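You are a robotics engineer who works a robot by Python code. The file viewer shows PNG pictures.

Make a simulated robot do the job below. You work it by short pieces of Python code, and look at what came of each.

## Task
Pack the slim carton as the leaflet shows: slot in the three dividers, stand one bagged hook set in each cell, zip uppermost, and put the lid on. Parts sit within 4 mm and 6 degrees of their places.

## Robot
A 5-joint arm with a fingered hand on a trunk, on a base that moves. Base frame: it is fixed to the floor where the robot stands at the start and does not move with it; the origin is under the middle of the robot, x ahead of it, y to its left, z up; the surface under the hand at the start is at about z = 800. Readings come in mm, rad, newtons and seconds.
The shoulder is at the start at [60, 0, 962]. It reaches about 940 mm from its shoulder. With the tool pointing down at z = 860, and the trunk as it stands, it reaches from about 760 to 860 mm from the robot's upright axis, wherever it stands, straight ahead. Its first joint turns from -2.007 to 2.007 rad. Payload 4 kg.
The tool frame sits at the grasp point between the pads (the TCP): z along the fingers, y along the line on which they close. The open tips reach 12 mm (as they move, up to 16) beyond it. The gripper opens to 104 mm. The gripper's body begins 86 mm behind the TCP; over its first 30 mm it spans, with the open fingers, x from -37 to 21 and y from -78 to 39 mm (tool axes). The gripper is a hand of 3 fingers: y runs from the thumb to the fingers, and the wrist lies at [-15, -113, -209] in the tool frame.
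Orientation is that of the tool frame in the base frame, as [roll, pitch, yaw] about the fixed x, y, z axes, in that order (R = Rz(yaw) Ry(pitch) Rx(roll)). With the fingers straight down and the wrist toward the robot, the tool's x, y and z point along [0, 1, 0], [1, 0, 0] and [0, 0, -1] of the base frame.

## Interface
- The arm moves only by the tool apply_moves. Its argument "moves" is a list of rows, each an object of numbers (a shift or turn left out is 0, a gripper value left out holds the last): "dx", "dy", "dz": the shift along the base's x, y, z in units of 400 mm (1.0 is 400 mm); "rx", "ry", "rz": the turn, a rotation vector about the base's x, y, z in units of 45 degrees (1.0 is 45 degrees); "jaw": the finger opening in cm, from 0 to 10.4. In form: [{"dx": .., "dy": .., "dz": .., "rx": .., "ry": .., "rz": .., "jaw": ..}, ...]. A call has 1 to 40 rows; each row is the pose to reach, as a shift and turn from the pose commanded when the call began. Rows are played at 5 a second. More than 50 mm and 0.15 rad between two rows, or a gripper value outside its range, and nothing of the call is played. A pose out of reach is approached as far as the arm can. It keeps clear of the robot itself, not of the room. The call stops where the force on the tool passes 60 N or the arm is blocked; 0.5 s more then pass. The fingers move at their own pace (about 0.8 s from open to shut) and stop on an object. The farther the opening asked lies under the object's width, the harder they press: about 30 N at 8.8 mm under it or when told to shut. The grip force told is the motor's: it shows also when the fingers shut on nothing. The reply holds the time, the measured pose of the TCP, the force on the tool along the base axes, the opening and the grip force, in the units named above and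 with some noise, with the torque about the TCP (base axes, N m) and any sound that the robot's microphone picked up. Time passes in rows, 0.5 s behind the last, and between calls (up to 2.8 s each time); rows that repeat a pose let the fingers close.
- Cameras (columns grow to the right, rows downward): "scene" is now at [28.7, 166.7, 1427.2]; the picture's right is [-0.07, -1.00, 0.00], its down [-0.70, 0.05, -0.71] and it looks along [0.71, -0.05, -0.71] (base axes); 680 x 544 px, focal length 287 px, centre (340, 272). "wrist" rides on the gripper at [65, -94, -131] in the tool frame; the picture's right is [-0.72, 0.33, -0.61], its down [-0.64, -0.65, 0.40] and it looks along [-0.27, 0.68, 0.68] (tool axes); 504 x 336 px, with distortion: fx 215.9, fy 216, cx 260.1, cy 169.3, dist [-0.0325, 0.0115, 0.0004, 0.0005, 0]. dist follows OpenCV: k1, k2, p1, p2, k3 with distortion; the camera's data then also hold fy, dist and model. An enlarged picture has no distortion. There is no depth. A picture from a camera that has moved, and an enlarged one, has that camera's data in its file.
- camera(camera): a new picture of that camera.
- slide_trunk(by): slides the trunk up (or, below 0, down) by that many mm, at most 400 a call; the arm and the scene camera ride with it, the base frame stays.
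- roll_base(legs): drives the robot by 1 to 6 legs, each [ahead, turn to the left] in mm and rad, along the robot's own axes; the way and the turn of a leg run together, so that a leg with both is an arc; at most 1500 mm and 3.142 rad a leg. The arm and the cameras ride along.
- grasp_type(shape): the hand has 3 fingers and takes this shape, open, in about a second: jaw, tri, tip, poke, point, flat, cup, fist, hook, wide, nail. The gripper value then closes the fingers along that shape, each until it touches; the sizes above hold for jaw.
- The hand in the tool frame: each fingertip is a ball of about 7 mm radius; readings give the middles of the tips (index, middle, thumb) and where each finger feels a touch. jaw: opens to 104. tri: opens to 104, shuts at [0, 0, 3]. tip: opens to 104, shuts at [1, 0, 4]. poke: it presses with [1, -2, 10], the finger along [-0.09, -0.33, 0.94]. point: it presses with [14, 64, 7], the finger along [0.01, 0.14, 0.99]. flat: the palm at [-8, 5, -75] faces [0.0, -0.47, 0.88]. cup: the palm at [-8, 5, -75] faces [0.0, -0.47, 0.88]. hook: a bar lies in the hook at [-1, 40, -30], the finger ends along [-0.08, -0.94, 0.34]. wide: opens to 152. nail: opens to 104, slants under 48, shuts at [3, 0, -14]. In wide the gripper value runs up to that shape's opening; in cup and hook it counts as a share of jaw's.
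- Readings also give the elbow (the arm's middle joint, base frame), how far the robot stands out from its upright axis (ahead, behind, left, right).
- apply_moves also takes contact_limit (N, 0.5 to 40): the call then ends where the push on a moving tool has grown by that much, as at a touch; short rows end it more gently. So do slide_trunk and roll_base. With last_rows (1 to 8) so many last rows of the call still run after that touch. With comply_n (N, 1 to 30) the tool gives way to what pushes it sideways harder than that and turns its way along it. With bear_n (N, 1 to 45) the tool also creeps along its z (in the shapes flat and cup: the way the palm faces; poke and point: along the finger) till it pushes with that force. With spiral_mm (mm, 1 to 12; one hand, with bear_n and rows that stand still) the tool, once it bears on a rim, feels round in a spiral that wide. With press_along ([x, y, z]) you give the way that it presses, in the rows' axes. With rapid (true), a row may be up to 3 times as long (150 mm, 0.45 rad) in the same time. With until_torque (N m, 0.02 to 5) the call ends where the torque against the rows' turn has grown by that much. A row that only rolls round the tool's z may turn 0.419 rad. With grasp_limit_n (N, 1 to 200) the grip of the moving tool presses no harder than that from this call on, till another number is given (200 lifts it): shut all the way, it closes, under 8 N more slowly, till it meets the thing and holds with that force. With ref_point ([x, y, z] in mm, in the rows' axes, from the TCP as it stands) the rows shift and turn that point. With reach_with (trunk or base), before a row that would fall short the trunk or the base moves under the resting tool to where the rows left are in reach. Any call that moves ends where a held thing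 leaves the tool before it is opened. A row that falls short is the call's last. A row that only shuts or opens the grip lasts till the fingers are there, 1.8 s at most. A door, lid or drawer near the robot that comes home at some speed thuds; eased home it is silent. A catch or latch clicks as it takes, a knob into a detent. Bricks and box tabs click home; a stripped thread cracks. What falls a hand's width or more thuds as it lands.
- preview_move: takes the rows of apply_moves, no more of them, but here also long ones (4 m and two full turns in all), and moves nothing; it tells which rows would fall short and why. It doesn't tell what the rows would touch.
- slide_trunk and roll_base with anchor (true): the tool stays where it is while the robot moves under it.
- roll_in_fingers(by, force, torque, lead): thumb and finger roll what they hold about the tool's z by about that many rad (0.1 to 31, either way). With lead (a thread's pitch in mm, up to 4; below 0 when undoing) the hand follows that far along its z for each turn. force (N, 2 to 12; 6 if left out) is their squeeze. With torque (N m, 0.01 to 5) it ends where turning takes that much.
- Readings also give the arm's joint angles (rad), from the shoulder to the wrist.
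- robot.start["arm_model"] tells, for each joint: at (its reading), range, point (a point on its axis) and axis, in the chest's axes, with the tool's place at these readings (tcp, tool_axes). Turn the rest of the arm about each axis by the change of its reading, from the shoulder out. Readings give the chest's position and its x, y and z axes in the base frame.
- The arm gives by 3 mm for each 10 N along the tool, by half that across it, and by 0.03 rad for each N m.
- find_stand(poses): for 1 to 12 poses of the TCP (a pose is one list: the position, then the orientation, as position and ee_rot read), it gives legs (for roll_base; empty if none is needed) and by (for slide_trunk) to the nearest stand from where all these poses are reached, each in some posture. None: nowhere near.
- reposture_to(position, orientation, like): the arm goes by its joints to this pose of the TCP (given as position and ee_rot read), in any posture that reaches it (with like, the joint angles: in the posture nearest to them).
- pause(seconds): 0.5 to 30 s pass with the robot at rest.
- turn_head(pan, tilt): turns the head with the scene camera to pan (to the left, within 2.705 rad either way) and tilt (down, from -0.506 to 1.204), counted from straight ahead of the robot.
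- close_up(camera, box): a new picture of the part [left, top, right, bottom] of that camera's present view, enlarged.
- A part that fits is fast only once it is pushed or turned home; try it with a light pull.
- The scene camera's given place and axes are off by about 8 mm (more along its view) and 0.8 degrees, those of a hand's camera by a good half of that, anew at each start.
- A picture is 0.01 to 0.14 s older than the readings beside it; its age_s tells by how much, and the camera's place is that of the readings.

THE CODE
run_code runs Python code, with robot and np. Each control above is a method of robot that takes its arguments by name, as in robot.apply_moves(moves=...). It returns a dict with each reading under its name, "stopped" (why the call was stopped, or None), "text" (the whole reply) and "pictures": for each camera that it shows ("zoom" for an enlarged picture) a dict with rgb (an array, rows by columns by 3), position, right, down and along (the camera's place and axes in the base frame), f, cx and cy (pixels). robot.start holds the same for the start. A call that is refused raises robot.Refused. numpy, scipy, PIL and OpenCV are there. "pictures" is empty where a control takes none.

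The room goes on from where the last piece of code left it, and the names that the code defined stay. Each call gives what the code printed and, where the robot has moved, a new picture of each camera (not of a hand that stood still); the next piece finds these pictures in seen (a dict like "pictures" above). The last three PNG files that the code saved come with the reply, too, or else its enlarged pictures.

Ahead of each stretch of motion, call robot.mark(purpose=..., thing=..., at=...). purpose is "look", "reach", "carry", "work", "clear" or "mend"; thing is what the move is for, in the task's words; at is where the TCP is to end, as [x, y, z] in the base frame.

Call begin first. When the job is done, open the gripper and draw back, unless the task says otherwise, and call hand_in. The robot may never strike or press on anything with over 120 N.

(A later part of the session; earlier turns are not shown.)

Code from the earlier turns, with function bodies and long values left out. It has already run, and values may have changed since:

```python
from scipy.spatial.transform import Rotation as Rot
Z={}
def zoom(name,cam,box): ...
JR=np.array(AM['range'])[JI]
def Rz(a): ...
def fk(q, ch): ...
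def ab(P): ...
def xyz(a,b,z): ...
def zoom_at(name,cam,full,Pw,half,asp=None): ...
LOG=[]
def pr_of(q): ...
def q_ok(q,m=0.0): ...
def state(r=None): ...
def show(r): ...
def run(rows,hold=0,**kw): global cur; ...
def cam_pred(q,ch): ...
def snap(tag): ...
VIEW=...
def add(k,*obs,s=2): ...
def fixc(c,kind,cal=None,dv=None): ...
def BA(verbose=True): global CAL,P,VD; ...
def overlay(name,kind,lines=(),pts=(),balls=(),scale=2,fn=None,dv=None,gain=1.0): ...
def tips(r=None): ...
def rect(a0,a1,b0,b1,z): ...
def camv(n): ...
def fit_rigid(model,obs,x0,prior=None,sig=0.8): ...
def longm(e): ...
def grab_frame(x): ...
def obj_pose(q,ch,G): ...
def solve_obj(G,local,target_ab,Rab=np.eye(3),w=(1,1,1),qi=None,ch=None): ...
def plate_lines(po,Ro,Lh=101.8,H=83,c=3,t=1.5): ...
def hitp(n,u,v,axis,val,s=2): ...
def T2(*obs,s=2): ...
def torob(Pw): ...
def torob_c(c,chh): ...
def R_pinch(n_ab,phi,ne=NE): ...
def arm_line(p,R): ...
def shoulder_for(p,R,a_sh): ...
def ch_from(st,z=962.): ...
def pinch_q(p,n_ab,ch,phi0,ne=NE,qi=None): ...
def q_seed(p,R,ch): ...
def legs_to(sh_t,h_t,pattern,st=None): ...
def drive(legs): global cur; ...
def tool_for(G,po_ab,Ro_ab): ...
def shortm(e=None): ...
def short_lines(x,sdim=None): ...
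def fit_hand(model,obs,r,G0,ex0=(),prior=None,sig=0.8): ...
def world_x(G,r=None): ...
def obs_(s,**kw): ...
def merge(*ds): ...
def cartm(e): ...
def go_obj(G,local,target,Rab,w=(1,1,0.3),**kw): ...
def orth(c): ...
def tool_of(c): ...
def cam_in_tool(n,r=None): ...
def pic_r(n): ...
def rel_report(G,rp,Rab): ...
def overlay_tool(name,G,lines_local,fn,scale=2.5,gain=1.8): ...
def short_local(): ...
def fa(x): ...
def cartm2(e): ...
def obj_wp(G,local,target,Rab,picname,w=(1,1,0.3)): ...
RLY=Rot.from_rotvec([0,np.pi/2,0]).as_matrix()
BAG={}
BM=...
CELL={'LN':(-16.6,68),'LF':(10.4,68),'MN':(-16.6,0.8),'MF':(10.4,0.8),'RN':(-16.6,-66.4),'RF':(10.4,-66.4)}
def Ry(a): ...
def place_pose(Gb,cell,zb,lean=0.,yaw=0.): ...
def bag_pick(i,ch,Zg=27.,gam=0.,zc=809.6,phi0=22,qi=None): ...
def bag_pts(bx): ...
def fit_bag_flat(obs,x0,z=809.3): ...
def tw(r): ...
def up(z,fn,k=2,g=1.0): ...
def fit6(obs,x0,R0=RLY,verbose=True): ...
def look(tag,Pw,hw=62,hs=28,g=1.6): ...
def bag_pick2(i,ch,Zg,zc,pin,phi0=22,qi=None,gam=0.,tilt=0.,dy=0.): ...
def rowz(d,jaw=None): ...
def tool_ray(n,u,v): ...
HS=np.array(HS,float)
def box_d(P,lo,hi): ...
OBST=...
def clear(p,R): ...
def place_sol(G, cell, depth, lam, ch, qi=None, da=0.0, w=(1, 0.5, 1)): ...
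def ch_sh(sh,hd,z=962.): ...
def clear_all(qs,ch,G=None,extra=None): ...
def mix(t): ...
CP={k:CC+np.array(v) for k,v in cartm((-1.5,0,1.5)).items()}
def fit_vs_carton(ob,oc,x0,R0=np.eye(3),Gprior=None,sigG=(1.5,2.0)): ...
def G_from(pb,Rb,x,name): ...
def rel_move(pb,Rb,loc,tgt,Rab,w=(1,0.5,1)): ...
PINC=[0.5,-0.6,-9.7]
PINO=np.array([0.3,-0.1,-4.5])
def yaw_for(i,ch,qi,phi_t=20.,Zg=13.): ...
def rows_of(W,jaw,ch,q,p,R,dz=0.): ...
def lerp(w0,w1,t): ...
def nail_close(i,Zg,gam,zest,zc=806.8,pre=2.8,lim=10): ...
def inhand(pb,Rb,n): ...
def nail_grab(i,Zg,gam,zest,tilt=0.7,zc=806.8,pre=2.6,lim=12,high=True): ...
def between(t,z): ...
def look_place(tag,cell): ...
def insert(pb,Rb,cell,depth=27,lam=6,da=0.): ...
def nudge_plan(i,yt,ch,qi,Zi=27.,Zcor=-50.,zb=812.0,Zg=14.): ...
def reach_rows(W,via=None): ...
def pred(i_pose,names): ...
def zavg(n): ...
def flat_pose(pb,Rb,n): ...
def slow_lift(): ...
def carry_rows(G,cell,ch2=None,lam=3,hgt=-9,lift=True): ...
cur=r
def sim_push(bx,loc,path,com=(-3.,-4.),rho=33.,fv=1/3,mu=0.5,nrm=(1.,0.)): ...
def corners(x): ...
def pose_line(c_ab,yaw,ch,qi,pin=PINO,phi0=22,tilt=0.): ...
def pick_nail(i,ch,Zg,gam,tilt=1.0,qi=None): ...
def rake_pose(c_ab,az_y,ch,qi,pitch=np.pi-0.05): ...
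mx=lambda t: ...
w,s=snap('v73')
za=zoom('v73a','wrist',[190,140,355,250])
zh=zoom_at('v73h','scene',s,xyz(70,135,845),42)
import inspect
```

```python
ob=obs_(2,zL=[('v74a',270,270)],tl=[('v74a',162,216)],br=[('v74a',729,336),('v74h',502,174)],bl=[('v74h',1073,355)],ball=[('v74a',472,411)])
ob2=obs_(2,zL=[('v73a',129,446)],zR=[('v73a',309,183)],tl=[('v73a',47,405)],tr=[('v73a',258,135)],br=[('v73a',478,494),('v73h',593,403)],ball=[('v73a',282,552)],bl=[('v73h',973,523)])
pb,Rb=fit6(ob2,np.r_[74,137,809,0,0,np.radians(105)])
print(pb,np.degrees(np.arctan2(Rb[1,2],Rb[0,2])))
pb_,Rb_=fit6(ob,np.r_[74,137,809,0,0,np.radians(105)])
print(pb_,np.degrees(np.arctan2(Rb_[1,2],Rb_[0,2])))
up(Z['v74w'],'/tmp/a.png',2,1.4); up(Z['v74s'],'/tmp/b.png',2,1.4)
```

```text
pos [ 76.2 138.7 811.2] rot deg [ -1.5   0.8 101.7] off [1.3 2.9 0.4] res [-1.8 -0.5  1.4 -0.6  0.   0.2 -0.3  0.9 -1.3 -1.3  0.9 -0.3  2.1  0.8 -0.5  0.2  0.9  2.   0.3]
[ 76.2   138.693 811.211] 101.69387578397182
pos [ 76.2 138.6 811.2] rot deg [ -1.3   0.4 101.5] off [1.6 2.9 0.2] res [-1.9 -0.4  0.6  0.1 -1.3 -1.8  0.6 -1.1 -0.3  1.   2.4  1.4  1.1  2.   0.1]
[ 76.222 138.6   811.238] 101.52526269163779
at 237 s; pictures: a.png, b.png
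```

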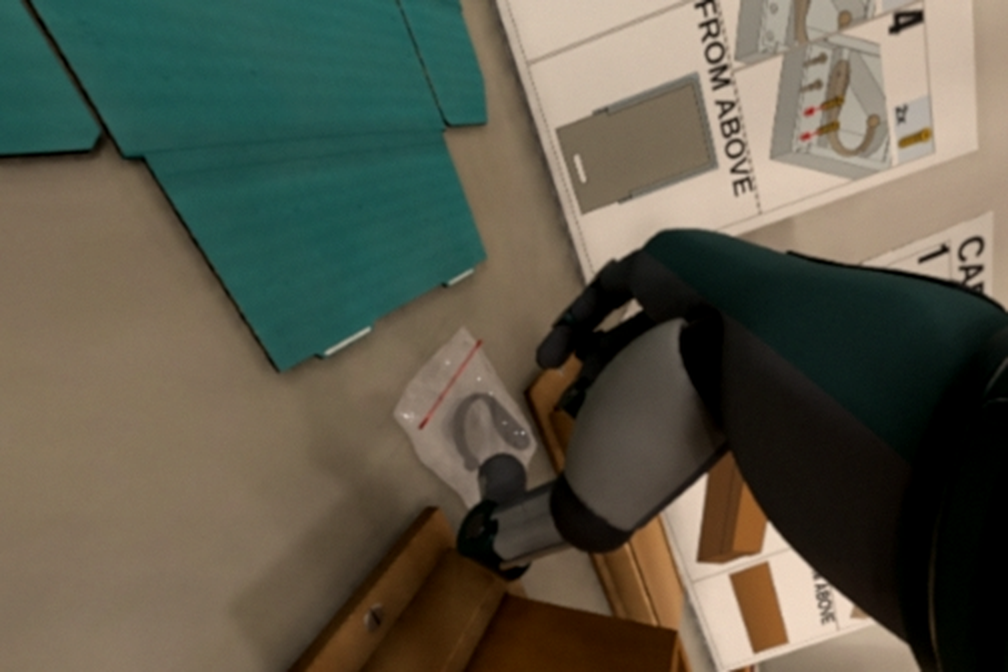

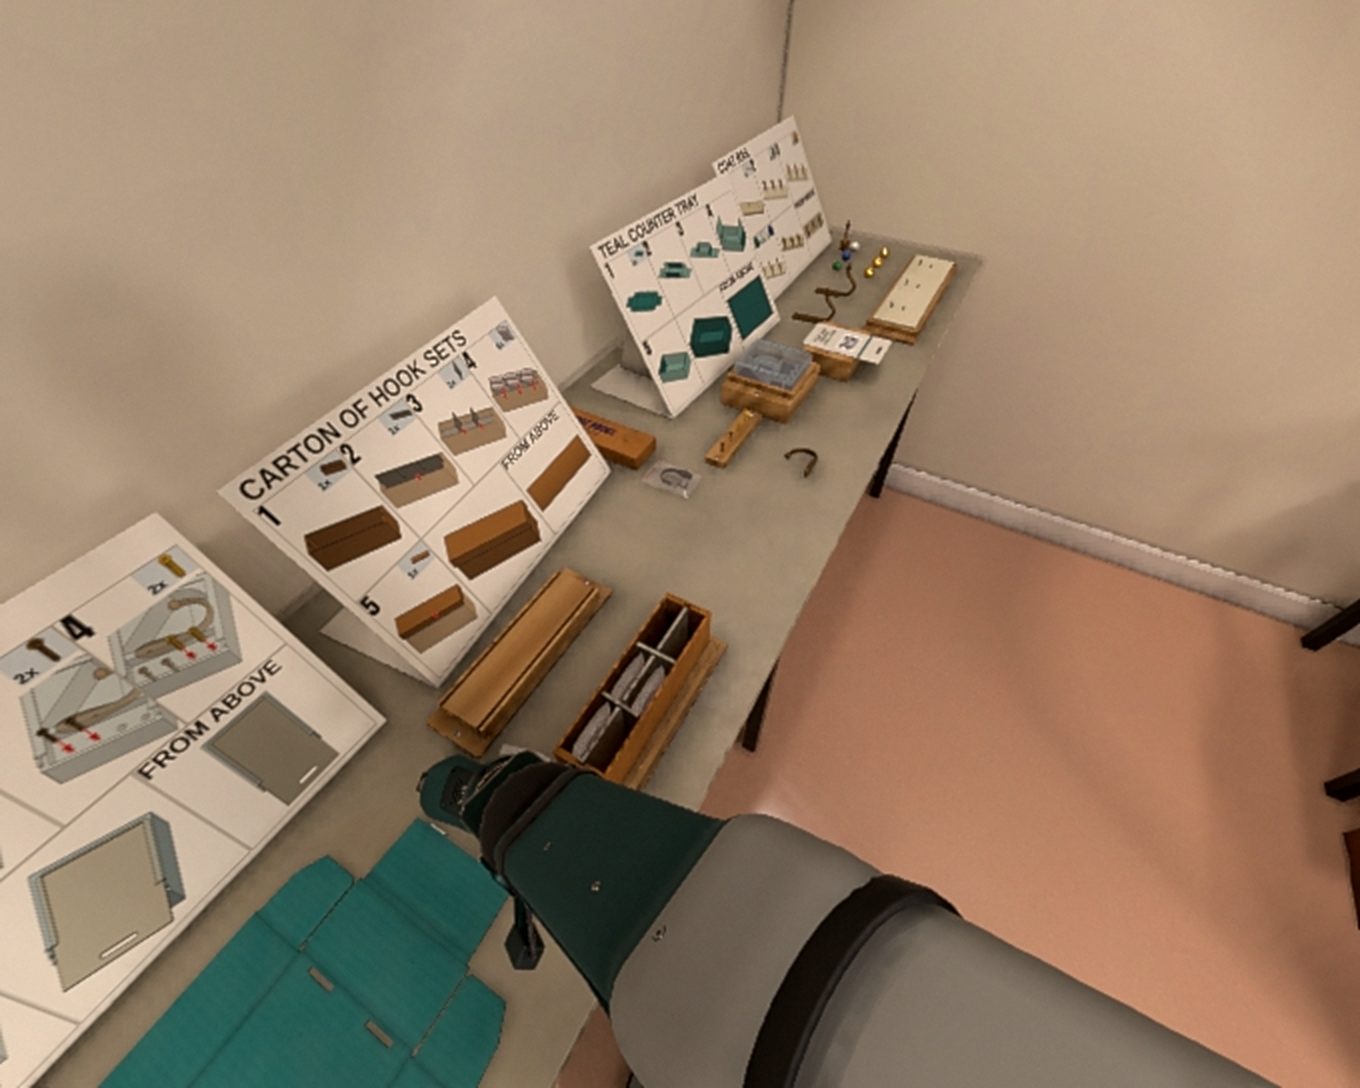

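```python
print(len(LOG)); print(LOG[-1].keys())
for k,r in enumerate(LOG):
    t=r.get('touch')
    if k<len(LOG)-75: continue
    ft=r.get('fingertips')
    keys=[x for x in r if 'open' in x or 'grip' in x]
    print(k,round(r['time'],1) if 'time' in r else None,ab(np.array(r['position'])).round(1),[r[x] for x in keys],np.round(r.get('force'),1) if r.get('force') is not None else None,t, None if ft is None else (ft[0],ft[2]))
```

```text
, 2.7])
41 112.1 [ -21.  -253.1  824.3] [35.4] [ 1.  -1.1  2.1] [[-0.7, 20.9, 6.2], None, [-0.9, -21.1, 5.6]] ([0.7, 23.9, 4.2], [-0.7, -24.5, 3.3])
42 112.8 [ -23.9 -249.8  823.8] [42.4] [-0.9 -0.3 -0.1] None ([0.0, 29.5, 4.7], [-0.2, -29.4, 3.3])
43 113.3 [ -24.  -249.9  824.2] [71.6] [-0.5  0.   0.1] None ([0.6, 41.1, 3.5], [-0.6, -42.6, 3.5])
44 114.9 [ -25.6 -252.4  811.3] [71.9] [-0.5  0.2  0.5] [None, None, [-4.4, -46.5, 11.1]] ([0.6, 41.1, 3.5], [-0.6, -42.6, 3.5])
45 117.3 [ -25.9 -252.3  811.3] [51.5] [0.9 0.1 6.8] [[-1.7, 29.0, 6.7], None, [-2.5, -33.3, 6.6]] ([0.0, 31.8, 4.1], [1.2, -34.8, 3.4])
46 119.4 [ -26.1 -253.2  822.1] [35.6] [-0.2 -0.2  2.1] [[-0.3, 22.2, 7.0], None, [-1.2, -25.0, 5.4]] ([0.8, 24.1, 3.4], [-0.6, -27.1, 3.6])
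47 120.5 [ -24.3 -251.8  820.3] [75.0] [ 0.2  0.  -0.3] None ([0.6, 42.9, 3.7], [-0.3, -45.4, 2.8])
48 121.6 [ -48.  -250.   812.9] [74.9] [0.2 0.1 0.6] None ([0.6, 42.9, 3.7], [-0.4, -43.8, 3.4])
49 123.3 [ -49.2 -251.3  811.6] [59.0] [ 1.1 -1.9  4.5] [[-5.1, 36.1, 11.4], None, [-6.3, -42.4, 10.6]] ([0.9, 33.9, 4.0], [1.1, -39.0, 2.8])
50 124.3 [ -49.7 -249.8  815. ] [50.0] [-0.3  0.   0.6] [[0.0, 22.6, 5.9], None, [-0.1, -31.5, 5.1]] ([0.7, 27.9, 3.8], [1.2, -36.4, 2.7])
51 125.4 [ -49.3 -249.8  824.6] [36.7] [ 0.6 -0.1  0.8] [[-1.1, 17.1, 5.6], None, [-1.6, -25.0, 6.1]] ([0.0, 20.0, 3.3], [0.3, -28.5, 3.8])
52 126.3 [ -49.3 -249.8  824.1] [93.4] [ 0.4 -0.3  0.2] None ([-0.5, 56.1, 3.1], [-0.1, -58.6, 1.3])
53 127.7 [ -49.4 -249.9  824.2] [58.5] [0.6 0.2 0.6] None ([-0.5, 36.3, -6.4], [1.1, -35.7, -6.6])
54 128.8 [ -31.8 -245.2  806.5] [60.9] [-0.4  0.6  0.1] None ([0.1, 38.5, -4.2], [0.3, -38.8, -5.3])
55 130.0 [ -32.5 -245.4  806.7] [60.9] [-0.1  0.1  0.7] [None, None, [-2.2, -37.6, 4.8]] ([0.1, 38.5, -4.2], [0.5, -38.2, -4.5])
56 131.6 [ -29.4 -244.8  801.9] [56.3] [-0.2  0.7  5.1] [[-1.2, 29.1, -5.2], None, [-1.6, -31.3, -1.1]] ([1.7, 31.8, -7.5], [1.7, -34.7, -8.7])
57 132.7 [ -29.5 -245.9  807.1] [54.4] [ 0.   0.3 -0.4] [[0.1, 28.3, -4.8], None, [-1.0, -27.9, -2.0]] ([0.3, 30.6, -9.1], [0.4, -31.7, -9.9])
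58 133.7 [ -27.  -243.5  857.1] [54.2] [ 0.2  0.6 -0.8] [[-0.2, 26.5, -4.8], None, [-0.1, -27.7, -1.8]] ([1.3, 30.3, -10.4], [0.4, -31.7, -9.9])
59 137.7 [ 34.1 130.9 968. ] [53.5] [1.  0.2 0.2] [[0.7, 27.9, -5.6], None, [0.9, -28.1, -3.0]] ([1.3, 30.3, -10.4], [0.9, -32.2, -11.3])
60 138.9 [ 21.4  67.8 968. ] [53.5] [ 0.1  0.3 -0.7] [[0.5, 27.5, -5.4], None, [0.5, -28.9, -3.2]] ([1.3, 30.3, -10.4], [0.9, -32.2, -11.3])
61 139.6 [ 19.6  66.8 957.1] [53.5] [-0.4 -0.2 -0.6] [[-0.7, 27.3, -6.5], None, [1.0, -28.0, -3.1]] ([1.3, 30.3, -10.4], [0.9, -32.2, -11.3])
62 141.4 [ 21.5  69.8 931.3] [53.5] [-0.1  0.   0.2] [[0.0, 26.5, -6.2], None, [1.2, -27.2, -3.8]] ([1.3, 30.3, -10.4], [0.9, -32.2, -11.3])
63 142.1 [ 22.   68.8 924.7] [53.5] [ 0.7 -0.3  0. ] [[-0.1, 27.4, -6.8], None, [1.8, -28.0, -2.9]] ([1.3, 30.3, -10.4], [0.9, -32.2, -11.3])
64 143.4 [ 22.2  68.8 924.7] [66.3] [-0.6  0.  -0.7] None ([-0.4, 40.4, 0.8], [-0.6, -40.9, -1.3])
65 146.7 [  87.1 -270.2  882.6] [62.0] [ 0.3  0.5 -0.2] None ([-0.4, 38.5, -4.3], [0.1, -37.5, -4.0])
66 147.9 [  87.8 -270.6  832.6] [62.0] [-0.6  0.2  0.9] None ([-0.4, 38.5, -4.3], [0.1, -37.5, -4.0])
67 149.8 [  88.4 -269.1  804.1] [58.5] [-1.4  0.2  8.3] [[-1.6, 30.4, -1.0], None, [-2.7, -31.3, -1.3]] ([0.8, 32.6, -5.4], [0.5, -35.0, -6.2])
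68 151.5 [  89.6 -269.8  815.3] [53.8] [-1.  -0.3 -0.7] None ([0.4, 27.5, -9.9], [1.4, -28.8, -10.8])
69 154.1 [  78.6 -257.9  808.6] [61.2] [-0.3 -0.7 -0.4] None ([0.2, 37.5, -3.9], [0.4, -39.0, -4.7])
70 155.5 [  80.5 -256.6  801.5] [56.6] [-0.7  0.7  5.9] [[-0.9, 28.0, -4.5], None, [-0.3, -30.6, -2.8]] ([0.2, 32.9, -6.5], [1.3, -34.6, -9.5])
71 156.6 [  81.1 -256.3  807.6] [55.5] [0.5 0.2 0. ] [[-4.4, 28.3, -2.8], None, [-3.0, -28.4, -1.4]] ([0.1, 30.5, -9.0], [0.7, -31.8, -7.8])
72 157.8 [  81.1 -256.5  827.2] [38.8] [-0.4  0.5  0.6] None ([1.9, 26.2, -15.4], [0.5, -26.8, -13.9])
73 160.1 [  82.  -258.8  803.1] [57.2] [-0.7  0.8  5.7] [[-1.8, 28.3, -2.5], None, [-0.5, -30.9, -2.3]] ([1.1, 32.6, -6.4], [0.5, -35.1, -9.1])
74 161.9 [  82.  -258.9  803.4] [57.2] [-0.1  0.   1.2] [[0.9, 27.9, -5.3], None, [0.2, -29.9, -6.1]] ([0.5, 33.2, -6.8], [0.5, -35.1, -9.1])
75 164.6 [  82.2 -258.7  805.2] [53.9] [-0.2 -0.1  0.3] [[-0.6, 26.4, -4.9], None, [0.6, -28.0, -2.8]] ([-0.5, 31.0, -9.3], [0.0, -32.0, -9.2])
76 166.0 [  81.2 -258.3  835.6] [53.5] [-0.3 -0.8  0.1] [[-0.1, 27.0, -6.9], None, [0.7, -28.3, -1.8]] ([0.7, 30.1, -10.8], [0.6, -32.6, -9.6])
77 167.4 [  81.3 -257.7  905.6] [53.5] [-0.5  0.  -0.3] [[-0.5, 26.8, -6.1], None, [1.8, -28.1, -1.7]] ([0.7, 30.1, -10.8], [0.6, -32.6, -9.6])
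78 171.2 [ 58.   93.9 959.6] [53.0] [-0.7  0.  -0.2] [[-1.3, 27.2, -7.2], None, [1.7, -27.8, -2.9]] ([1.0, 31.2, -10.6], [0.6, -32.6, -9.6])
79 172.4 [ 22.6   2.3 958.7] [53.0] [-0.1  0.5 -0.1] [[0.4, 27.5, -6.8], None, [1.4, -27.7, -3.5]] ([1.0, 31.2, -10.6], [0.6, -32.6, -9.6])
80 174.3 [ 21.    1.3 925.4] [53.0] [0.  0.2 0.5] [[0.5, 27.2, -7.1], None, [1.9, -27.6, -3.2]] ([1.0, 31.2, -10.6], [0.6, -32.6, -9.6])
81 175.6 [ 21.1   1.3 925.6] [65.6] [-0.7 -0.6 -0.5] None ([-0.6, 38.6, 0.1], [0.0, -40.0, -0.6])
82 180.9 [  78.9 -363.1  808.7] [61.6] [ 0.1  0.  -0.1] None ([-0.5, 38.3, -4.7], [-0.2, -38.8, -4.9])
83 182.4 [  80.3 -361.2  802.2] [57.6] [-0.5 -0.4  3.1] [[-2.0, 29.1, -2.8], None, [-0.9, -30.4, -3.6]] ([-0.4, 33.0, -8.0], [0.8, -34.7, -7.5])
84 185.3 [  79.9 -360.8  802.4] [56.5] [ 0.6 -0.2  0.6] [[-0.6, 28.8, -4.9], None, [-0.1, -28.6, -4.9]] ([-0.4, 33.0, -8.0], [-0.4, -33.9, -7.9])
85 187.8 [  80.9 -361.4  806.6] [55.8] [-0.7 -0.3 -0.4] [[-1.0, 26.9, -3.9], None, [-0.3, -27.9, -3.2]] ([0.5, 30.8, -7.6], [0.3, -32.3, -9.1])
86 189.5 [  81.  -362.1  839.7] [53.8] [ 0.7 -0.6 -0.6] [[0.0, 27.0, -4.5], None, [-0.2, -27.8, -1.6]] ([1.3, 30.4, -8.6], [0.0, -31.5, -10.2])
87 193.2 [ -7.9   1.9 961.9] [53.8] [ 0.3 -1.  -1. ] [[-0.6, 27.3, -5.2], None, [1.2, -27.7, -1.3]] ([0.4, 30.0, -9.0], [0.0, -31.5, -10.2])
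88 194.6 [ -6.6   1.7 940.8] [53.8] [-0.1 -0.9 -0.1] [[0.7, 27.3, -5.4], None, [0.5, -28.1, -1.9]] ([0.4, 30.0, -9.0], [0.0, -31.5, -10.2])
89 196.1 [ -6.    1.5 926.2] [53.8] [ 0.2  0.1 -0.5] [[-0.4, 26.6, -4.9], None, [0.9, -28.2, -1.8]] ([0.4, 30.0, -9.0], [0.0, -31.5, -10.2])
90 197.3 [ -6.1   1.7 926.4] [65.5] [ 0.2 -0.2  0.4] None ([0.7, 39.2, 0.2], [-0.3, -40.0, -1.4])
91 202.7 [ -21.9 -352.2  808.6] [61.7] [-0.4  0.5  0. ] None ([0.3, 37.3, -3.0], [1.2, -39.2, -4.4])
92 204.5 [ -19.1 -350.3  802.8] [57.6] [-1.4  1.1  6.7] [[-1.5, 30.0, -1.7], None, [-0.9, -30.6, -0.4]] ([0.4, 33.1, -6.1], [1.6, -34.9, -7.5])
93 208.1 [ -21.6 -350.4  805.8] [54.1] [0.1 0.7 1. ] [[0.7, 27.5, -5.2], None, [3.7, -28.8, -1.8]] ([0.4, 31.5, -8.6], [1.0, -32.2, -9.9])
94 212.7 [ 41.   -6.2 963. ] [53.8] [ 1.1 -0.1 -1. ] [[1.2, 26.6, -6.3], None, [4.6, -28.5, -1.6]] ([1.0, 29.7, -9.4], [1.0, -32.2, -9.9])
95 214.1 [ 26.  -66.6 963. ] [53.4] [-0.8  0.1  0.8] [[0.4, 25.6, -7.0], None, [2.4, -25.0, -5.0]] ([0.0, 28.9, -10.0], [1.8, -28.7, -10.3])
96 214.6 [ 26.1 -66.5 963. ] [53.4] [-0.7  0.  -0.5] [[-0.2, 25.1, -6.7], None, [2.1, -25.5, -4.7]] ([0.0, 28.9, -10.0], [0.9, -28.6, -11.2])
97 217.5 [ 50.4  27.3 964. ] [33.2] [-0.9  0.3  0.3] None ([2.2, 22.9, -15.1], [1.4, -23.2, -17.0])
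98 218.7 [ 31.8 -38.3 963.6] [46.6] [-0.4 -2.   0.3] None ([0.7, 30.4, -13.5], [0.9, -30.6, -15.0])
99 224.3 [107.4 110.2 834.4] [65.8] [-0.6 -0.5 -0.3] None ([0.0, 40.4, -0.5], [0.5, -41.2, -0.6])
100 230.0 [ 66.6 158.7 835.4] [61.2] [ 0.6 -0.5  1.1] None ([-0.7, 37.9, -4.2], [0.2, -38.2, -4.8])
101 231.7 [ 71.4 152.2 804.1] [57.6] [-0.1  1.8  8. ] [[2.0, 31.2, -1.0], None, [2.5, -30.7, -1.1]] ([0.3, 33.9, -6.5], [-0.4, -34.3, -6.4])
102 235.4 [ 69.2 150.1 805.7] [54.9] [ 0.5 -0.3 -0.7] [[1.2, 27.6, -4.0], None, [-0.9, -28.1, -4.2]] ([0.8, 30.8, -8.5], [-0.3, -32.4, -10.9])
103 237.3 [ 68.  151.7 835.9] [44.1] [1.1 0.6 0.4] None ([1.0, 30.1, -14.0], [1.2, -31.7, -13.6])
at 237 s; pictures: none, as the robot has not moved
```

```python
print(cur['fingertips'], LOG[100]['fingertips'], LOG[102]['fingertips'])
print(OBST); print(HS.round(0)); print(PINO)
ch,q,p,R=state(); print(ab(p).round(1), ab(np.array(cur['position'])).round(1), ab(np.array(pic_r('v73a')['position'])).round(1))
x3=fit_bag_flat({k:[o for o in v if o[0]=='v73a'] for k,v in ob2.items() if k!='bl'},np.r_[76,139,1.78])
# check camera offsets with fixed features
for n,u,v,z in [('v74a',682,128,805),('v74a',345,585,807),('v74a',300,582,807),('v74h',207,343,805),('v74h',1100,260,896.5)]:
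    print(n,hitp(n,u,v,2,z).round(1))
print(CP)
for y in (101.6,90,85,79,74,69):
    for Zg in (8,):
        cor=np.array([76,138.6])+Rz(np.radians(101.6))[:2,:2]@[-46,0]; cn=cor+Rz(np.radians(y))[:2,:2]@[46,0]
        c=cn+Rz(np.radians(y))[:2,:2]@[Zg,0]
        wp,qq,phi=pose_line(np.r_[c,811],np.radians(y),ch,q,phi0=0)
        pp,RR=fk(qq,ch); T=np.array([ab(pp+RR@np.array(t)) for t in LOG[100]['fingertips']])
        print(y,'phi',round(phi,1),cn.round(1),qq.round(2),T.round(0).tolist(),clear(pp,RR))
```

```text
[[1.0, 30.1, -14.0], [-8.5, -4.9, -48.5], [1.2, -31.7, -13.6]] [[-0.7, 37.9, -4.2], [-9.9, -3.0, -46.5], [0.2, -38.2, -4.8]] [[0.8, 30.8, -8.5], [-9.2, -2.7, -54.6], [-0.3, -32.4, -10.9]]
{'carton': ([-31.7, -105, 800], [25, 106.4, 896.5]), 'holder': ([-45, -131, 800], [40, 132, 807]), 'table': ([-92, -1400, 750], [490, 740, 800.5]), 'rack': ([135, -112, 800], [200, 112, 825]), 'board': ([109, -600, 800], [144, -423, 815]), 'screws': ([119, -600, 800], [132, -443, 838]), 'lid': ([231, -414.4, 800], [449, -352.5, 826]), 'fence': ([-39, -113, 800], [38, 114, 827]), 'rackplate': ([128, -130, 800], [207, 131, 805])}
[[   0.   31.  -10.    8.]
 [   0.   43.  -18.    8.]
 [   2.   53.  -42.    8.]
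 [   0.  -32.  -10.   10.]
 [   0.  -44.  -16.   10.]
 [   0.  -55.  -22.   12.]
 [   0.  -50.  -40.   10.]
 [   0.  -32.  -80.   19.]
 [ -10.   22.  -32.    9.]
 [ -10.   10.  -36.    8.]
 [ -10.   -4.  -41.    9.]
 [  -9.   -4.  -56.    7.]
 [ -10.   25.  -50.    8.]
 [ -10.   28.  -68.    9.]
 [ -22.  -45.  -70.    6.]
 [ -22.  -45.  -85.    6.]
 [ -22.  -22.  -70.    6.]
 [ -22.  -22.  -85.    6.]
 [ -22.    0.  -70.    6.]
 [ -22.    0.  -85.    6.]
 [ -22.   22.  -70.    6.]
 [ -22.   22.  -85.    6.]
 [ -22.   45.  -70.    6.]
 [ -22.   45.  -85.    6.]
 [  18.  -45.  -70.    6.]
 [  18.  -45.  -85.    6.]
 [  18.  -22.  -70.    6.]
 [  18.  -22.  -85.    6.]
 [  18.    0.  -70.    6.]
 [  18.    0.  -85.    6.]
 [  18.   22.  -70.    6.]
 [  18.   22.  -85.    6.]
 [  18.   45.  -70.    6.]
 [  18.   45.  -85.    6.]
 [ -33.  -74.  -90.    4.]
 [ -33.  -74. -115.    4.]
 [ -33.  -47.  -90.    4.]
 [ -33.  -47. -115.    4.]
 [ -33.  -20.  -90.    4.]
 [ -33.  -20. -115.    4.]
 [ -33.    8.  -90.    4.]
 [ -33.    8. -115.    4.]
 [ -33.   35.  -90.    4.]
 [ -33.   35. -115.    4.]
 [  17.  -74.  -90.    4.]
 [  17.  -74. -115.    4.]
 [  17.  -47.  -90.    4.]
 [  17.  -47. -115.    4.]
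 [  17.  -20.  -90.    4.]
 [  17.  -20. -115.    4.]
 [  17.    8.  -90.    4.]
 [  17.    8. -115.    4.]
 [  17.   35.  -90.    4.]
 [  17.   35. -115.    4.]
 [ -15. -114. -209.   45.]
 [ -15.  -89. -177.   45.]
 [ -15.  -65. -145.   45.]]
[ 0.3 -0.1 -4.5]
[ 69.3 150.7 835.2] [ 68.  151.7 835.9] [ 68.8 150.  834.9]
bag [ 77.3 138. ] 101.7 [-0.3 -0.5  1.2  0.5  2.2  0.  -0.2  1.7 -6.6 -1.8  0.1  0.2]
v74a [123.4 131.  805. ]
v74a [ 39.5 128.6 807. ]
v74a [ 35.1 133.1 807. ]
v74h [127.6 132.3 805. ]
v74h [ 26.2 107.9 896.5]
{'nL': array([-31.65, 106.4 , 896.5 ]), 'fL': array([ 25.05, 106.4 , 896.5 ]), 'nR': array([ -31.65, -104.8 ,  896.5 ]), 'fR': array([  25.05, -104.8 ,  896.5 ]), 'dL': array([ -3.3 ,  99.55, 895.  ]), 'dR': array([ -3.3 , -97.95, 895.  ]), 's1L': array([ -3.3,  39.1, 895. ]), 's1R': array([ -3.3,  29.3, 895. ]), 's2L': array([ -3.3, -27.7, 895. ]), 's2R': array([ -3.3, -37.5, 895. ]), 'h1fL': array([ 18.4,  35.7, 895. ]), 'h1fR': array([ 18.4,  32.7, 895. ]), 'h1nL': array([-24.9,  35.7, 895. ]), 'h1nR': array([-24.9,  32.7, 895. ]), 'h2fL': array([ 18.4, -31.1, 895. ]), 'h2fR': array([ 18.4, -34.1, 895. ]), 'h2nL': array([-24.9, -31.1, 895. ]), 'h2nR': array([-24.9, -34.1, 895. ])}
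101.6 phi -18.1 [ 76.  138.6] [-1.66  0.35  2.18 -0.1  -0.5 ] [[112.0, 153.0, 811.0], [71.0, 149.0, 854.0], [37.0, 139.0, 811.0]] {'carton': (17.1, 34), 'holder': (4.1, 3), 'table': (6.3, 3), 'rack': (42.3, 1), 'board': (558.8, 3), 'screws': (579.9, 3), 'lid': (510.9, 8), 'fence': (14.6, 5), 'rackplate': (26.8, 0)}
90 phi -8.8 [ 85.2 139.5] [-1.64  0.38  2.11 -0.01 -0.25] [[123.0, 147.0, 811.0], [82.0, 144.0, 854.0], [47.0, 147.0, 811.0]] {'carton': (17.6, 34), 'holder': (13.5, 3), 'table': (6.5, 3), 'rack': (29.5, 1), 'board': (553.3, 42), 'screws': (570.1, 42), 'lid': (494.4, 42), 'fence': (24.0, 5), 'rackplate': (15.7, 0)}
85 phi -5.1 [ 89.3 139.4] [-1.64  0.39  2.09  0.01 -0.15] [[128.0, 143.0, 811.0], [87.0, 141.0, 854.0], [52.0, 151.0, 811.0]] {'carton': (18.1, 34), 'holder': (16.5, 4), 'table': (6.5, 3), 'rack': (24.1, 1), 'board': (544.3, 42), 'screws': (561.1, 42), 'lid': (485.1, 42), 'fence': (27.5, 5), 'rackplate': (11.3, 0)}
79 phi -0.9 [ 94.  138.7] [-1.63  0.4   2.07  0.02 -0.03] [[133.0, 138.0, 811.0], [91.0, 138.0, 853.0], [58.0, 154.0, 811.0]] {'carton': (18.8, 34), 'holder': (20.7, 4), 'table': (6.5, 3), 'rack': (17.7, 1), 'board': (533.7, 42), 'screws': (550.6, 42), 'lid': (474.5, 42), 'fence': (31.2, 5), 'rackplate': (7.0, 0)}
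74 phi 2.6 [ 97.9 137.8] [-1.63  0.41  2.06  0.03  0.08] [[136.0, 134.0, 811.0], [94.0, 135.0, 852.0], [63.0, 156.0, 811.0]] {'carton': (19.7, 34), 'holder': (23.9, 5), 'table': (6.5, 3), 'rack': (12.2, 1), 'board': (525.1, 42), 'screws': (542.0, 42), 'lid': (466.2, 42), 'fence': (34.4, 5), 'rackplate': (4.7, 0)}
69 phi 6.2 [101.7 136.5] [-1.62  0.42  2.05  0.02  0.18] [[140.0, 129.0, 811.0], [97.0, 131.0, 852.0], [69.0, 157.0, 811.0]] {'carton': (17.4, 56), 'holder': (26.8, 5), 'table': (6.4, 3), 'rack': (6.3, 1), 'board': (516.7, 42), 'screws': (533.7, 42), 'lid': (458.3, 42), 'fence': (37.8, 5), 'rackplate': (3.5, 0)}
at 237 s; pictures: none, as the robot has not moved
```

```python
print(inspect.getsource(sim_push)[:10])
bx=np.r_[76.5,138.6,np.radians(101.6)]
for path in ([(24,0)],[(24,8)],[(22,14)],[(20,20)]):
    o,loc=sim_push(bx,(27,28.5),path,nrm=(0.,-1.)); print(path,o[-1][:2].round(1),np.degrees(o[-1][2]).round(1),loc.round(1))
def G_of(phi,Zg):
    # tool z = X cos + Z sin ; tool y = -Y
    z=np.array([np.cos(np.radians(phi)),0,np.sin(np.radians(phi))]); y=np.array([0,-1.,0]); x=np.cross(y,z); M=np.array([x,y,z])  # rows: tool axes in bag frame
    return (np.array([0.5,-0.6,-3.])-M@np.array([3.5,0,Zg]),M)
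for cell in ('RN','RF'):
  for phi in (5,-5,-15,-25):
    G_=G_of(phi,8)
    for depth in (-9,26):
        wp,e,qq=place_sol(G_,cell,depth,4,ch); print(cell,phi,depth,qq.round(2),e.round(1),ab(wp[0]).round(0),clear(*fk(qq,ch))['carton'])
print(JR)
```

```text
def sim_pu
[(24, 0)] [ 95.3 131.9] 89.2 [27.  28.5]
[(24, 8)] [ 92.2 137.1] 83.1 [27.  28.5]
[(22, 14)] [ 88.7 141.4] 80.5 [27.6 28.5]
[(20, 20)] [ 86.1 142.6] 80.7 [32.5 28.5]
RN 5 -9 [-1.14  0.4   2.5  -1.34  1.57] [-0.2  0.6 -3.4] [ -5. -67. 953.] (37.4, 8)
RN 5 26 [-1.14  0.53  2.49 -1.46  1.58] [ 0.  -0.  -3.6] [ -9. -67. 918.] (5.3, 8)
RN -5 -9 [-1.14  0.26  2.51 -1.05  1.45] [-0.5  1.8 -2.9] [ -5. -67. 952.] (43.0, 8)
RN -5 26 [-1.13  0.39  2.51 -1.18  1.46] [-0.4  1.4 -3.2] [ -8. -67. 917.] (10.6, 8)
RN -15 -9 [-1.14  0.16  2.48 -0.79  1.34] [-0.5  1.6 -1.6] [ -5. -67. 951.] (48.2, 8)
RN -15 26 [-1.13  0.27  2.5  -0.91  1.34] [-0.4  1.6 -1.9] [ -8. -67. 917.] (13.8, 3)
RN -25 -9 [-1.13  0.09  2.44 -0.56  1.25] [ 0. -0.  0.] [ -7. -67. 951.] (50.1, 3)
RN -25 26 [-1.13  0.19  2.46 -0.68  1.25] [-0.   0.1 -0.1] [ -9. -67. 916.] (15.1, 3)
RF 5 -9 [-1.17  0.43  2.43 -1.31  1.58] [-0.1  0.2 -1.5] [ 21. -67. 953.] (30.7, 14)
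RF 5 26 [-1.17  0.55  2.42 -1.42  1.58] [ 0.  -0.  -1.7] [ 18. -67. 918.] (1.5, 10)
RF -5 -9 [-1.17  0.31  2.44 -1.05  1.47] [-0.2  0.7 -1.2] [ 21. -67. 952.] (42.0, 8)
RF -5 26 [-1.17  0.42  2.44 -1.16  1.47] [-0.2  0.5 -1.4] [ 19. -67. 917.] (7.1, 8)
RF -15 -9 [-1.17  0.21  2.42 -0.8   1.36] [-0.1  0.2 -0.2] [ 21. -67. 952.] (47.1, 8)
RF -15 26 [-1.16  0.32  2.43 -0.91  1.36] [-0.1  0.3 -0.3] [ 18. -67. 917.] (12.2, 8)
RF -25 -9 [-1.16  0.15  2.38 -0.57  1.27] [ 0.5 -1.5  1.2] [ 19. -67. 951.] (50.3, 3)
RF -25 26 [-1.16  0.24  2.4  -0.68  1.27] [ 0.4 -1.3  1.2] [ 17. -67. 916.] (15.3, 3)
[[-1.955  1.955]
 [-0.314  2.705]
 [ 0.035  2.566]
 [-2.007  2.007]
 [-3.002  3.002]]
at 237 s; pictures: none, as the robot has not moved
```

```python
ch,q,p,R=state()
BAG[3]=np.r_[76.5,138.6,np.radians(101.6)]
bx=BAG[3]; Rb2=Rz(bx[2])[:2,:2]
def cen(T,y): return np.array(T)+38.4*np.array([np.sin(np.radians(y)),-np.cos(np.radians(y))])
T0_=bx[:2]+Rb2@[26,37.5]; Tc=bx[:2]+Rb2@[27,33.5]; T1=Tc+[24,13]
o,loc=sim_push(bx,(27,28.5),[(24,13)],nrm=(0.,-1.)); bn=o[-1]; print(bn[:2],np.degrees(bn[2]))
yt=np.degrees(bn[2]); c2=bn[:2]+Rz(bn[2])[:2,:2]@[10,0]
K=[(cen(T0_,92),92,832),(cen(T0_,91),91,819),(cen(T0_,90),90,812)]
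for t in (0.0,0.25,0.5,0.75,1.0): y=89+(yt-89)*t; K.append((cen(Tc+(T1-Tc)*t,y),y,812))
K+= [K[-1],(0.5*(K[-1][0]+c2)+[-1.5,0],yt,812.5),(c2,yt,813)]
W=[];qi=q;qs=[]
for c_,y,z in K:
    wp,qi,phi=pose_line(np.r_[c_,z],np.radians(y),ch,qi,phi0=0); W.append(wp); qs.append(qi); print(np.round(c_,1),round(y,1),round(phi,1),qi.round(2))
W=[lerp((p,*pr_of(q)),W[0],0.5)]+W
rows=rows_of(W,6.15,ch,q,p,R)
print(clear_all(qs,ch)); print(robot.preview_move(moves=rows)['text'][:300])
print([round(Rot.from_rotvec(np.array([r_['rx'],r_['ry'],r_['rz']])*np.pi/4).magnitude(),2) for r_ in rows])
```

```text
[ 90.37  140.485] 79.67832044304436
[ 72.9 157.9] 92 -9.6 [-1.66  0.3   2.15  0.03 -0.27]
[ 72.9 157.2] 91 -8.9 [-1.66  0.33  2.15 -0.01 -0.25]
[ 72.9 156.5] 90 -8.2 [-1.66  0.35  2.15 -0.02 -0.24]
[ 76.6 157.6] 89.0 -7.4 [-1.66  0.36  2.14 -0.01 -0.21]
[ 82.6 159.3] 86.7 -5.5 [-1.66  0.37  2.12  0.   -0.16]
[ 88.5 161. ] 84.3 -3.6 [-1.66  0.38  2.1   0.01 -0.11]
[ 94.3 162.7] 82.0 -1.8 [-1.66  0.39  2.08  0.02 -0.05]
[100.  164.4] 79.7 0.0 [-1.66  0.41  2.06  0.03  0.  ]
[100.  164.4] 79.7 0.0 [-1.66  0.41  2.06  0.03  0.  ]
[ 94.6 157.4] 79.7 -0.6 [-1.65  0.4   2.08  0.02 -0.02]
[ 92.2 150.3] 79.7 -1.1 [-1.64  0.39  2.08  0.02 -0.03]
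{'carton': (22.2, 10, 34), 'holder': (17.6, 2, 3), 'table': (7.5, 8, 3), 'rack': (22.1, 10, 1), 'board': (538.5, 10, 42), 'screws': (555.3, 10, 42), 'lid': (479.8, 10, 42), 'fence': (32.9, 2, 5), 'rackplate': (11.9, 10, 0)}
every row is in reach
fingertips at the last pose, as now bent (base frame): [[603.0, 162.0, 822.0], [570.0, 151.0, 856.0], [543.0, 159.0, 822.0]]
[0.15, 0.3, 0.33, 0.35, 0.37, 0.42, 0.47, 0.53, 0.58, 0.58, 0.57, 0.56]
at 237 s; pictures: scene, wrist
```

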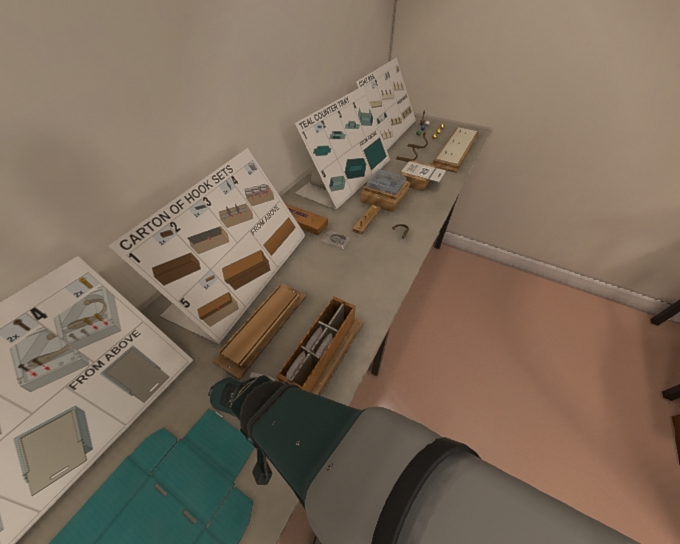

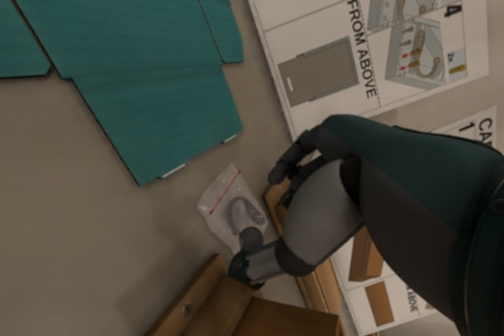

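```python
W2=[lerp((p,*pr_of(q)),W[1],0.35),lerp((p,*pr_of(q)),W[1],0.7)]+W[1:]
rows=rows_of(W2,6.15,ch,q,p,R)
robot.mark(purpose='mend',thing='bagged hook set',at=list(map(float,W[-1][0])))
r=run(rows); print(cur['fingertips'],cur.get('touch'))
look('75',xyz(90,142,808)); pred(bn,['v75a','v75h'])
```

```text
t 240.4 stop None abz [ 92.7 150.4 808.9] F [-1.3 -0.4  0.3] T [0.02, -0.02, -0.03] open 61.5 grip 0.0 q [-1.639  0.391  2.079  0.024 -0.031] cz 973.2
[[0.5, 35.8, -4.1], [-9.3, -4.0, -47.1], [-0.1, -38.7, -4.5]] None
v75a {'zL': (183, 334), 'zR': (404, -74), 'ball': (487, 456), 'bl': (690, 789), 'br': (789, 326), 'tl': (63, 303), 'tr': (317, -113)}
v75h {'zL': (518, 1168), 'zR': (121, 736), 'ball': (768, 757), 'bl': (1206, 531), 'br': (790, 138), 'tl': (460, 1288), 'tr': (45, 822)}
at 240 s; pictures: scene, wrist, c.png, b.png
```

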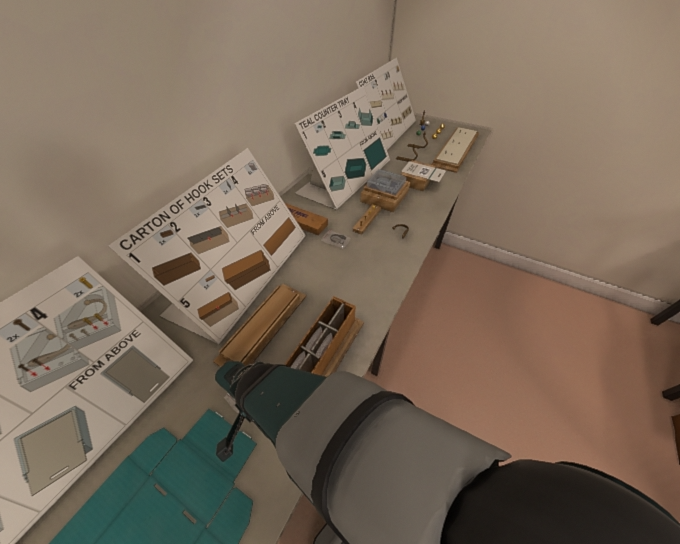

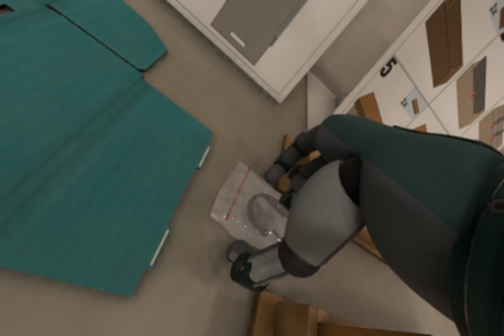

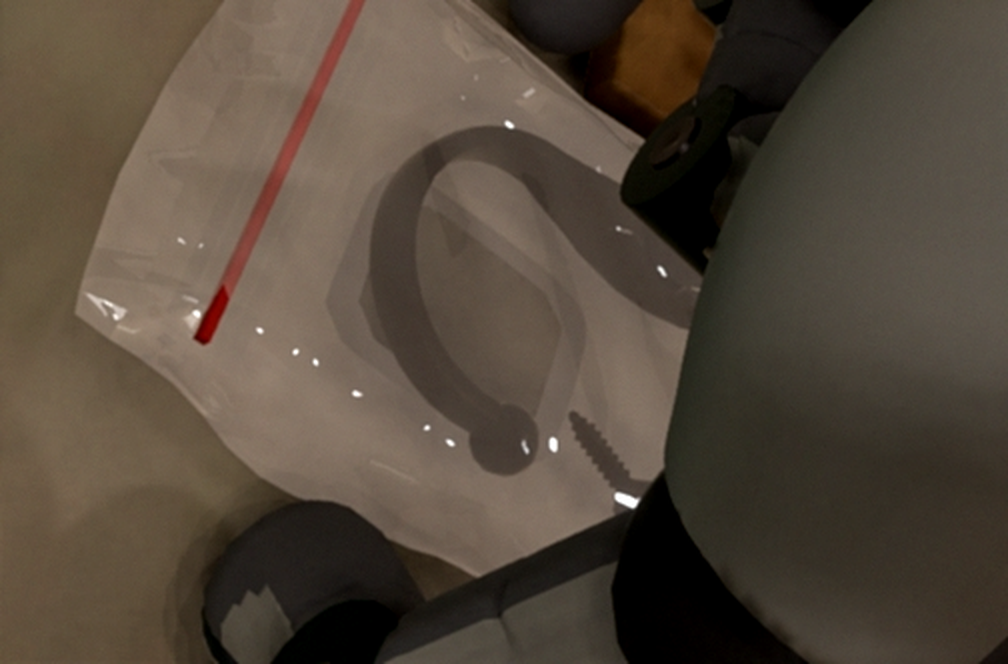

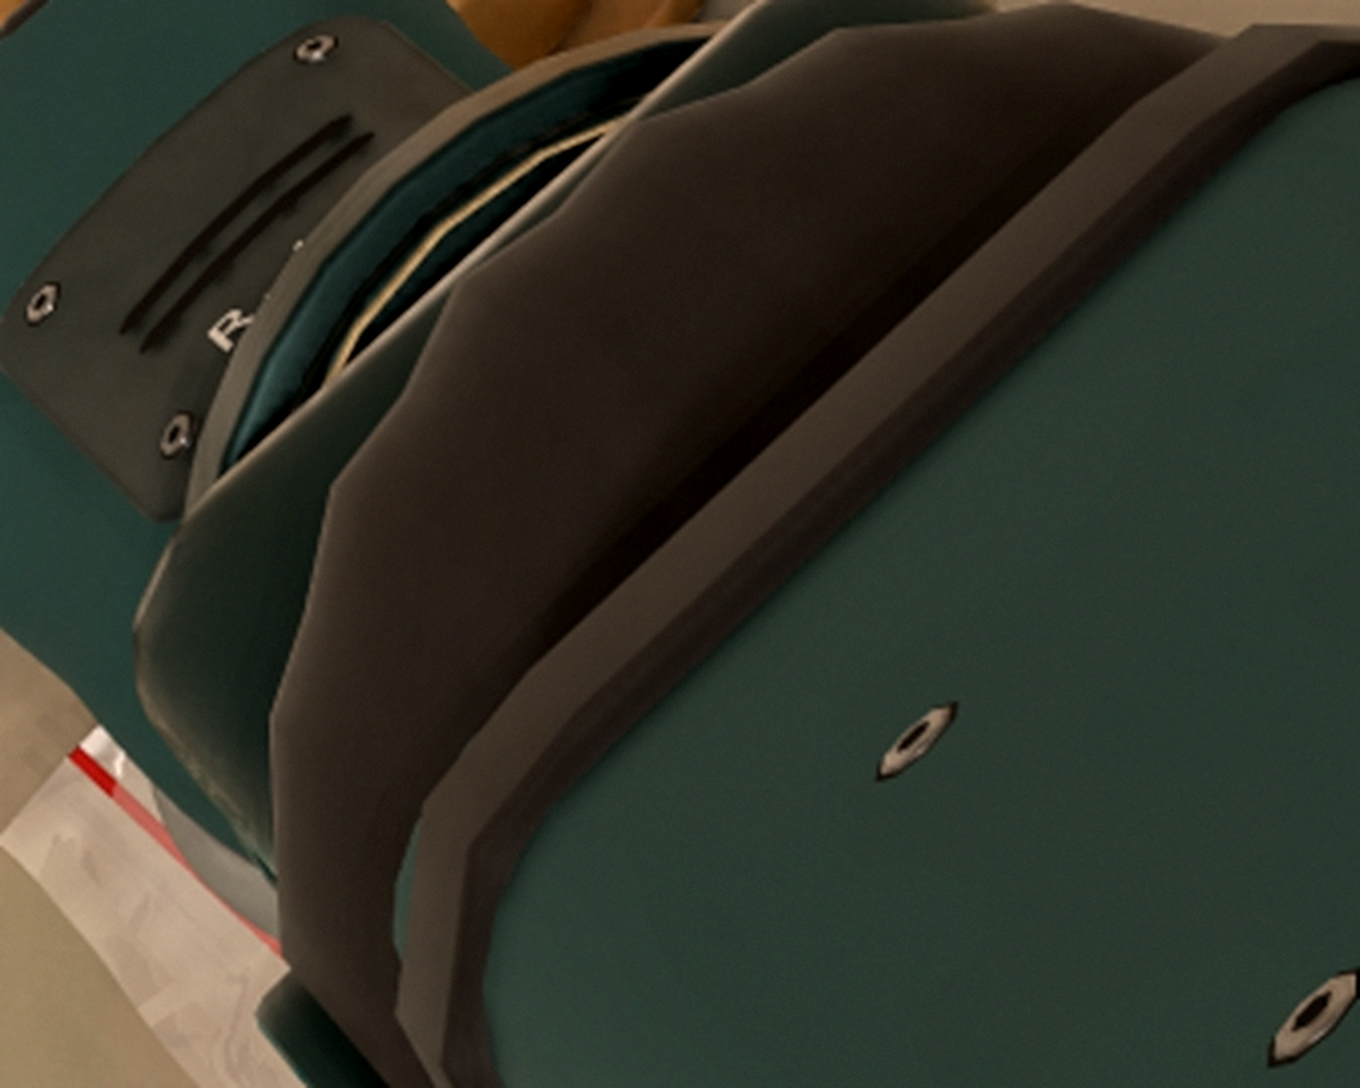

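```python
zb=zoom_at('v75b','wrist',Z['v75w'],xyz(94,156,808),72); up(zb,'/tmp/c.png',2,1.7); VIEW['v75b']='75w'; pred(bn,['v75b'])
```

```text
v75b {'zL': (310, 420), 'zR': (501, 67), 'ball': (573, 525), 'bl': (748, 812), 'br': (834, 413), 'tl': (206, 393), 'tr': (426, 33)}
at 240 s; pictures: c.png
```

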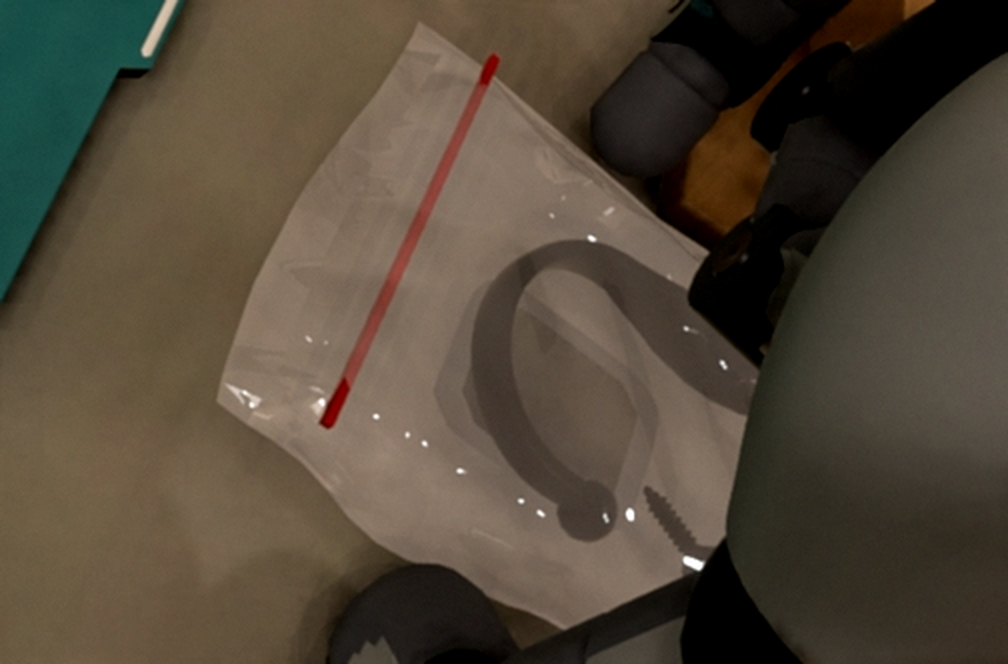

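```python
ob=obs_(2,zL=[('v75b',327,426)],zR=[('v75b',494,57)],tl=[('v75b',218,401)],tr=[('v75b',419,23)],ball=[('v75b',587,510)])
pb,Rb=fit6(ob,np.r_[90,140,809,0,0,np.radians(80)])
xf=fit_bag_flat(ob,bn)
print(flat_pose(pb,Rb,'v75b'),np.degrees(flat_pose(pb,Rb,'v75b')[2]))
print(hitp('v75b',660,203,2,805).round(1), ab(np.array(pic_r('v75b')['position'])).round(1), ab(state()[2]).round(1))
G_=inhand(pb,Rb,'v75b')
```

```text
pos [ 92.5 140.2 809.7] rot deg [-0.  -0.2 82.9] off [0. 0. 0.] res [-0.9 -0.7  0.4 -0.6  1.   0.6 -0.5  0.3 -0.1  0.4  0.   0.   0. ]
bag [ 92.7 140. ] 82.9 [-0.8 -1.   0.1 -0.1  1.3  0.4 -0.7  0.9 -0.3  0.1]
[ 93.233 139.968   1.447] 82.93246473532315
[125.1 133.2 805. ] [ 91.9 150.7 808.2] [ 93.  150.4 809.2]
G [-10.3   2.5  -1.3] rel lean -1.2 skew -3.3 tilt -0.0
tip [ -2.6 -33.9   8.9] touch None
tip [-3.  40.5 12.6] touch None
at 240 s; pictures: none, as the robot has not moved
```

```python
BAG[3]=np.r_[93.2,140.0,np.radians(82.9)]
G=nail_grab(3,8.5,0,zavg('v75b'),zc=806.3,high=False,lim=10)
```

```text
phi -3.5 Pc [ 94.7 147.5 806.7]
t 242.0 stop None abz [ 94.2 147.3 802.5] F [ 1.4 -1.1  7.8] T [0.0, -0.14, 0.02] open 57.5 grip 4.9 q [-1.637  0.414  2.063  0.021 -0.105] cz 973.2
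    touch: [[1.8, 33.1, -0.2], -, [-1.9, -29.7, -0.9]]
[(array([129.4, 143.3, 809.2]), array([-2.1,  1.8, -6.8])), (array([ 60.3, 151.7, 810.4]), array([ 4.2, -2.6, -6.7]))] [[-0.1, 35.4, -6.9], [-8.6, -3.2, -54.0], [-0.3, -34.2, -7.7]] [[1.8, 33.1, -0.2], None, [-1.9, -29.7, -0.9]]
at 242 s; pictures: scene, wrist
```

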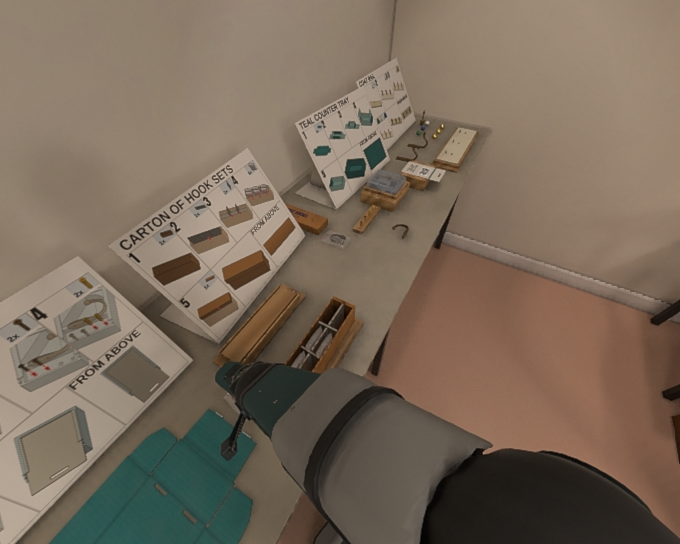

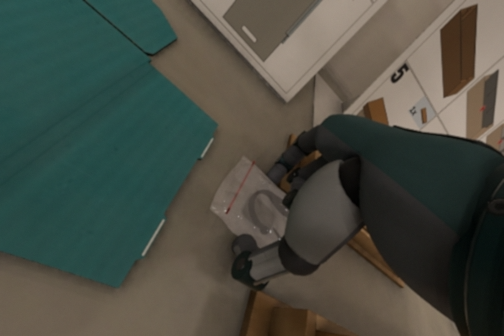

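```python
r=slow_lift()
za=zoom('v76b','wrist',[180,130,324,226+40]); up(za,'/tmp/c.png',2,1.7)
```

```text
t 245.5 stop None abz [ 91.4 146.  804.7] F [-0.3 -0.  -0.2] T [0.0, 0.02, 0.0] open 55.5 grip 5.5 q [-1.637  0.408  2.059  0.038 -0.103] cz 973.2
    touch: [[0.3, 27.1, -5.4], -, [0.8, -27.7, -7.6]]
[(array([122.6, 142. , 812. ]), array([-4.2,  1.2, -2.3])), (array([ 59.1, 151.2, 814.1]), array([ 5. , -0.6, -1.5]))] [[-0.5, 31.4, -7.7], [-8.6, -3.2, -54.0], [0.7, -32.8, -9.0]] [[0.3, 27.1, -5.4], None, [0.8, -27.7, -7.6]]
at 246 s; pictures: scene, wrist, c.png
```

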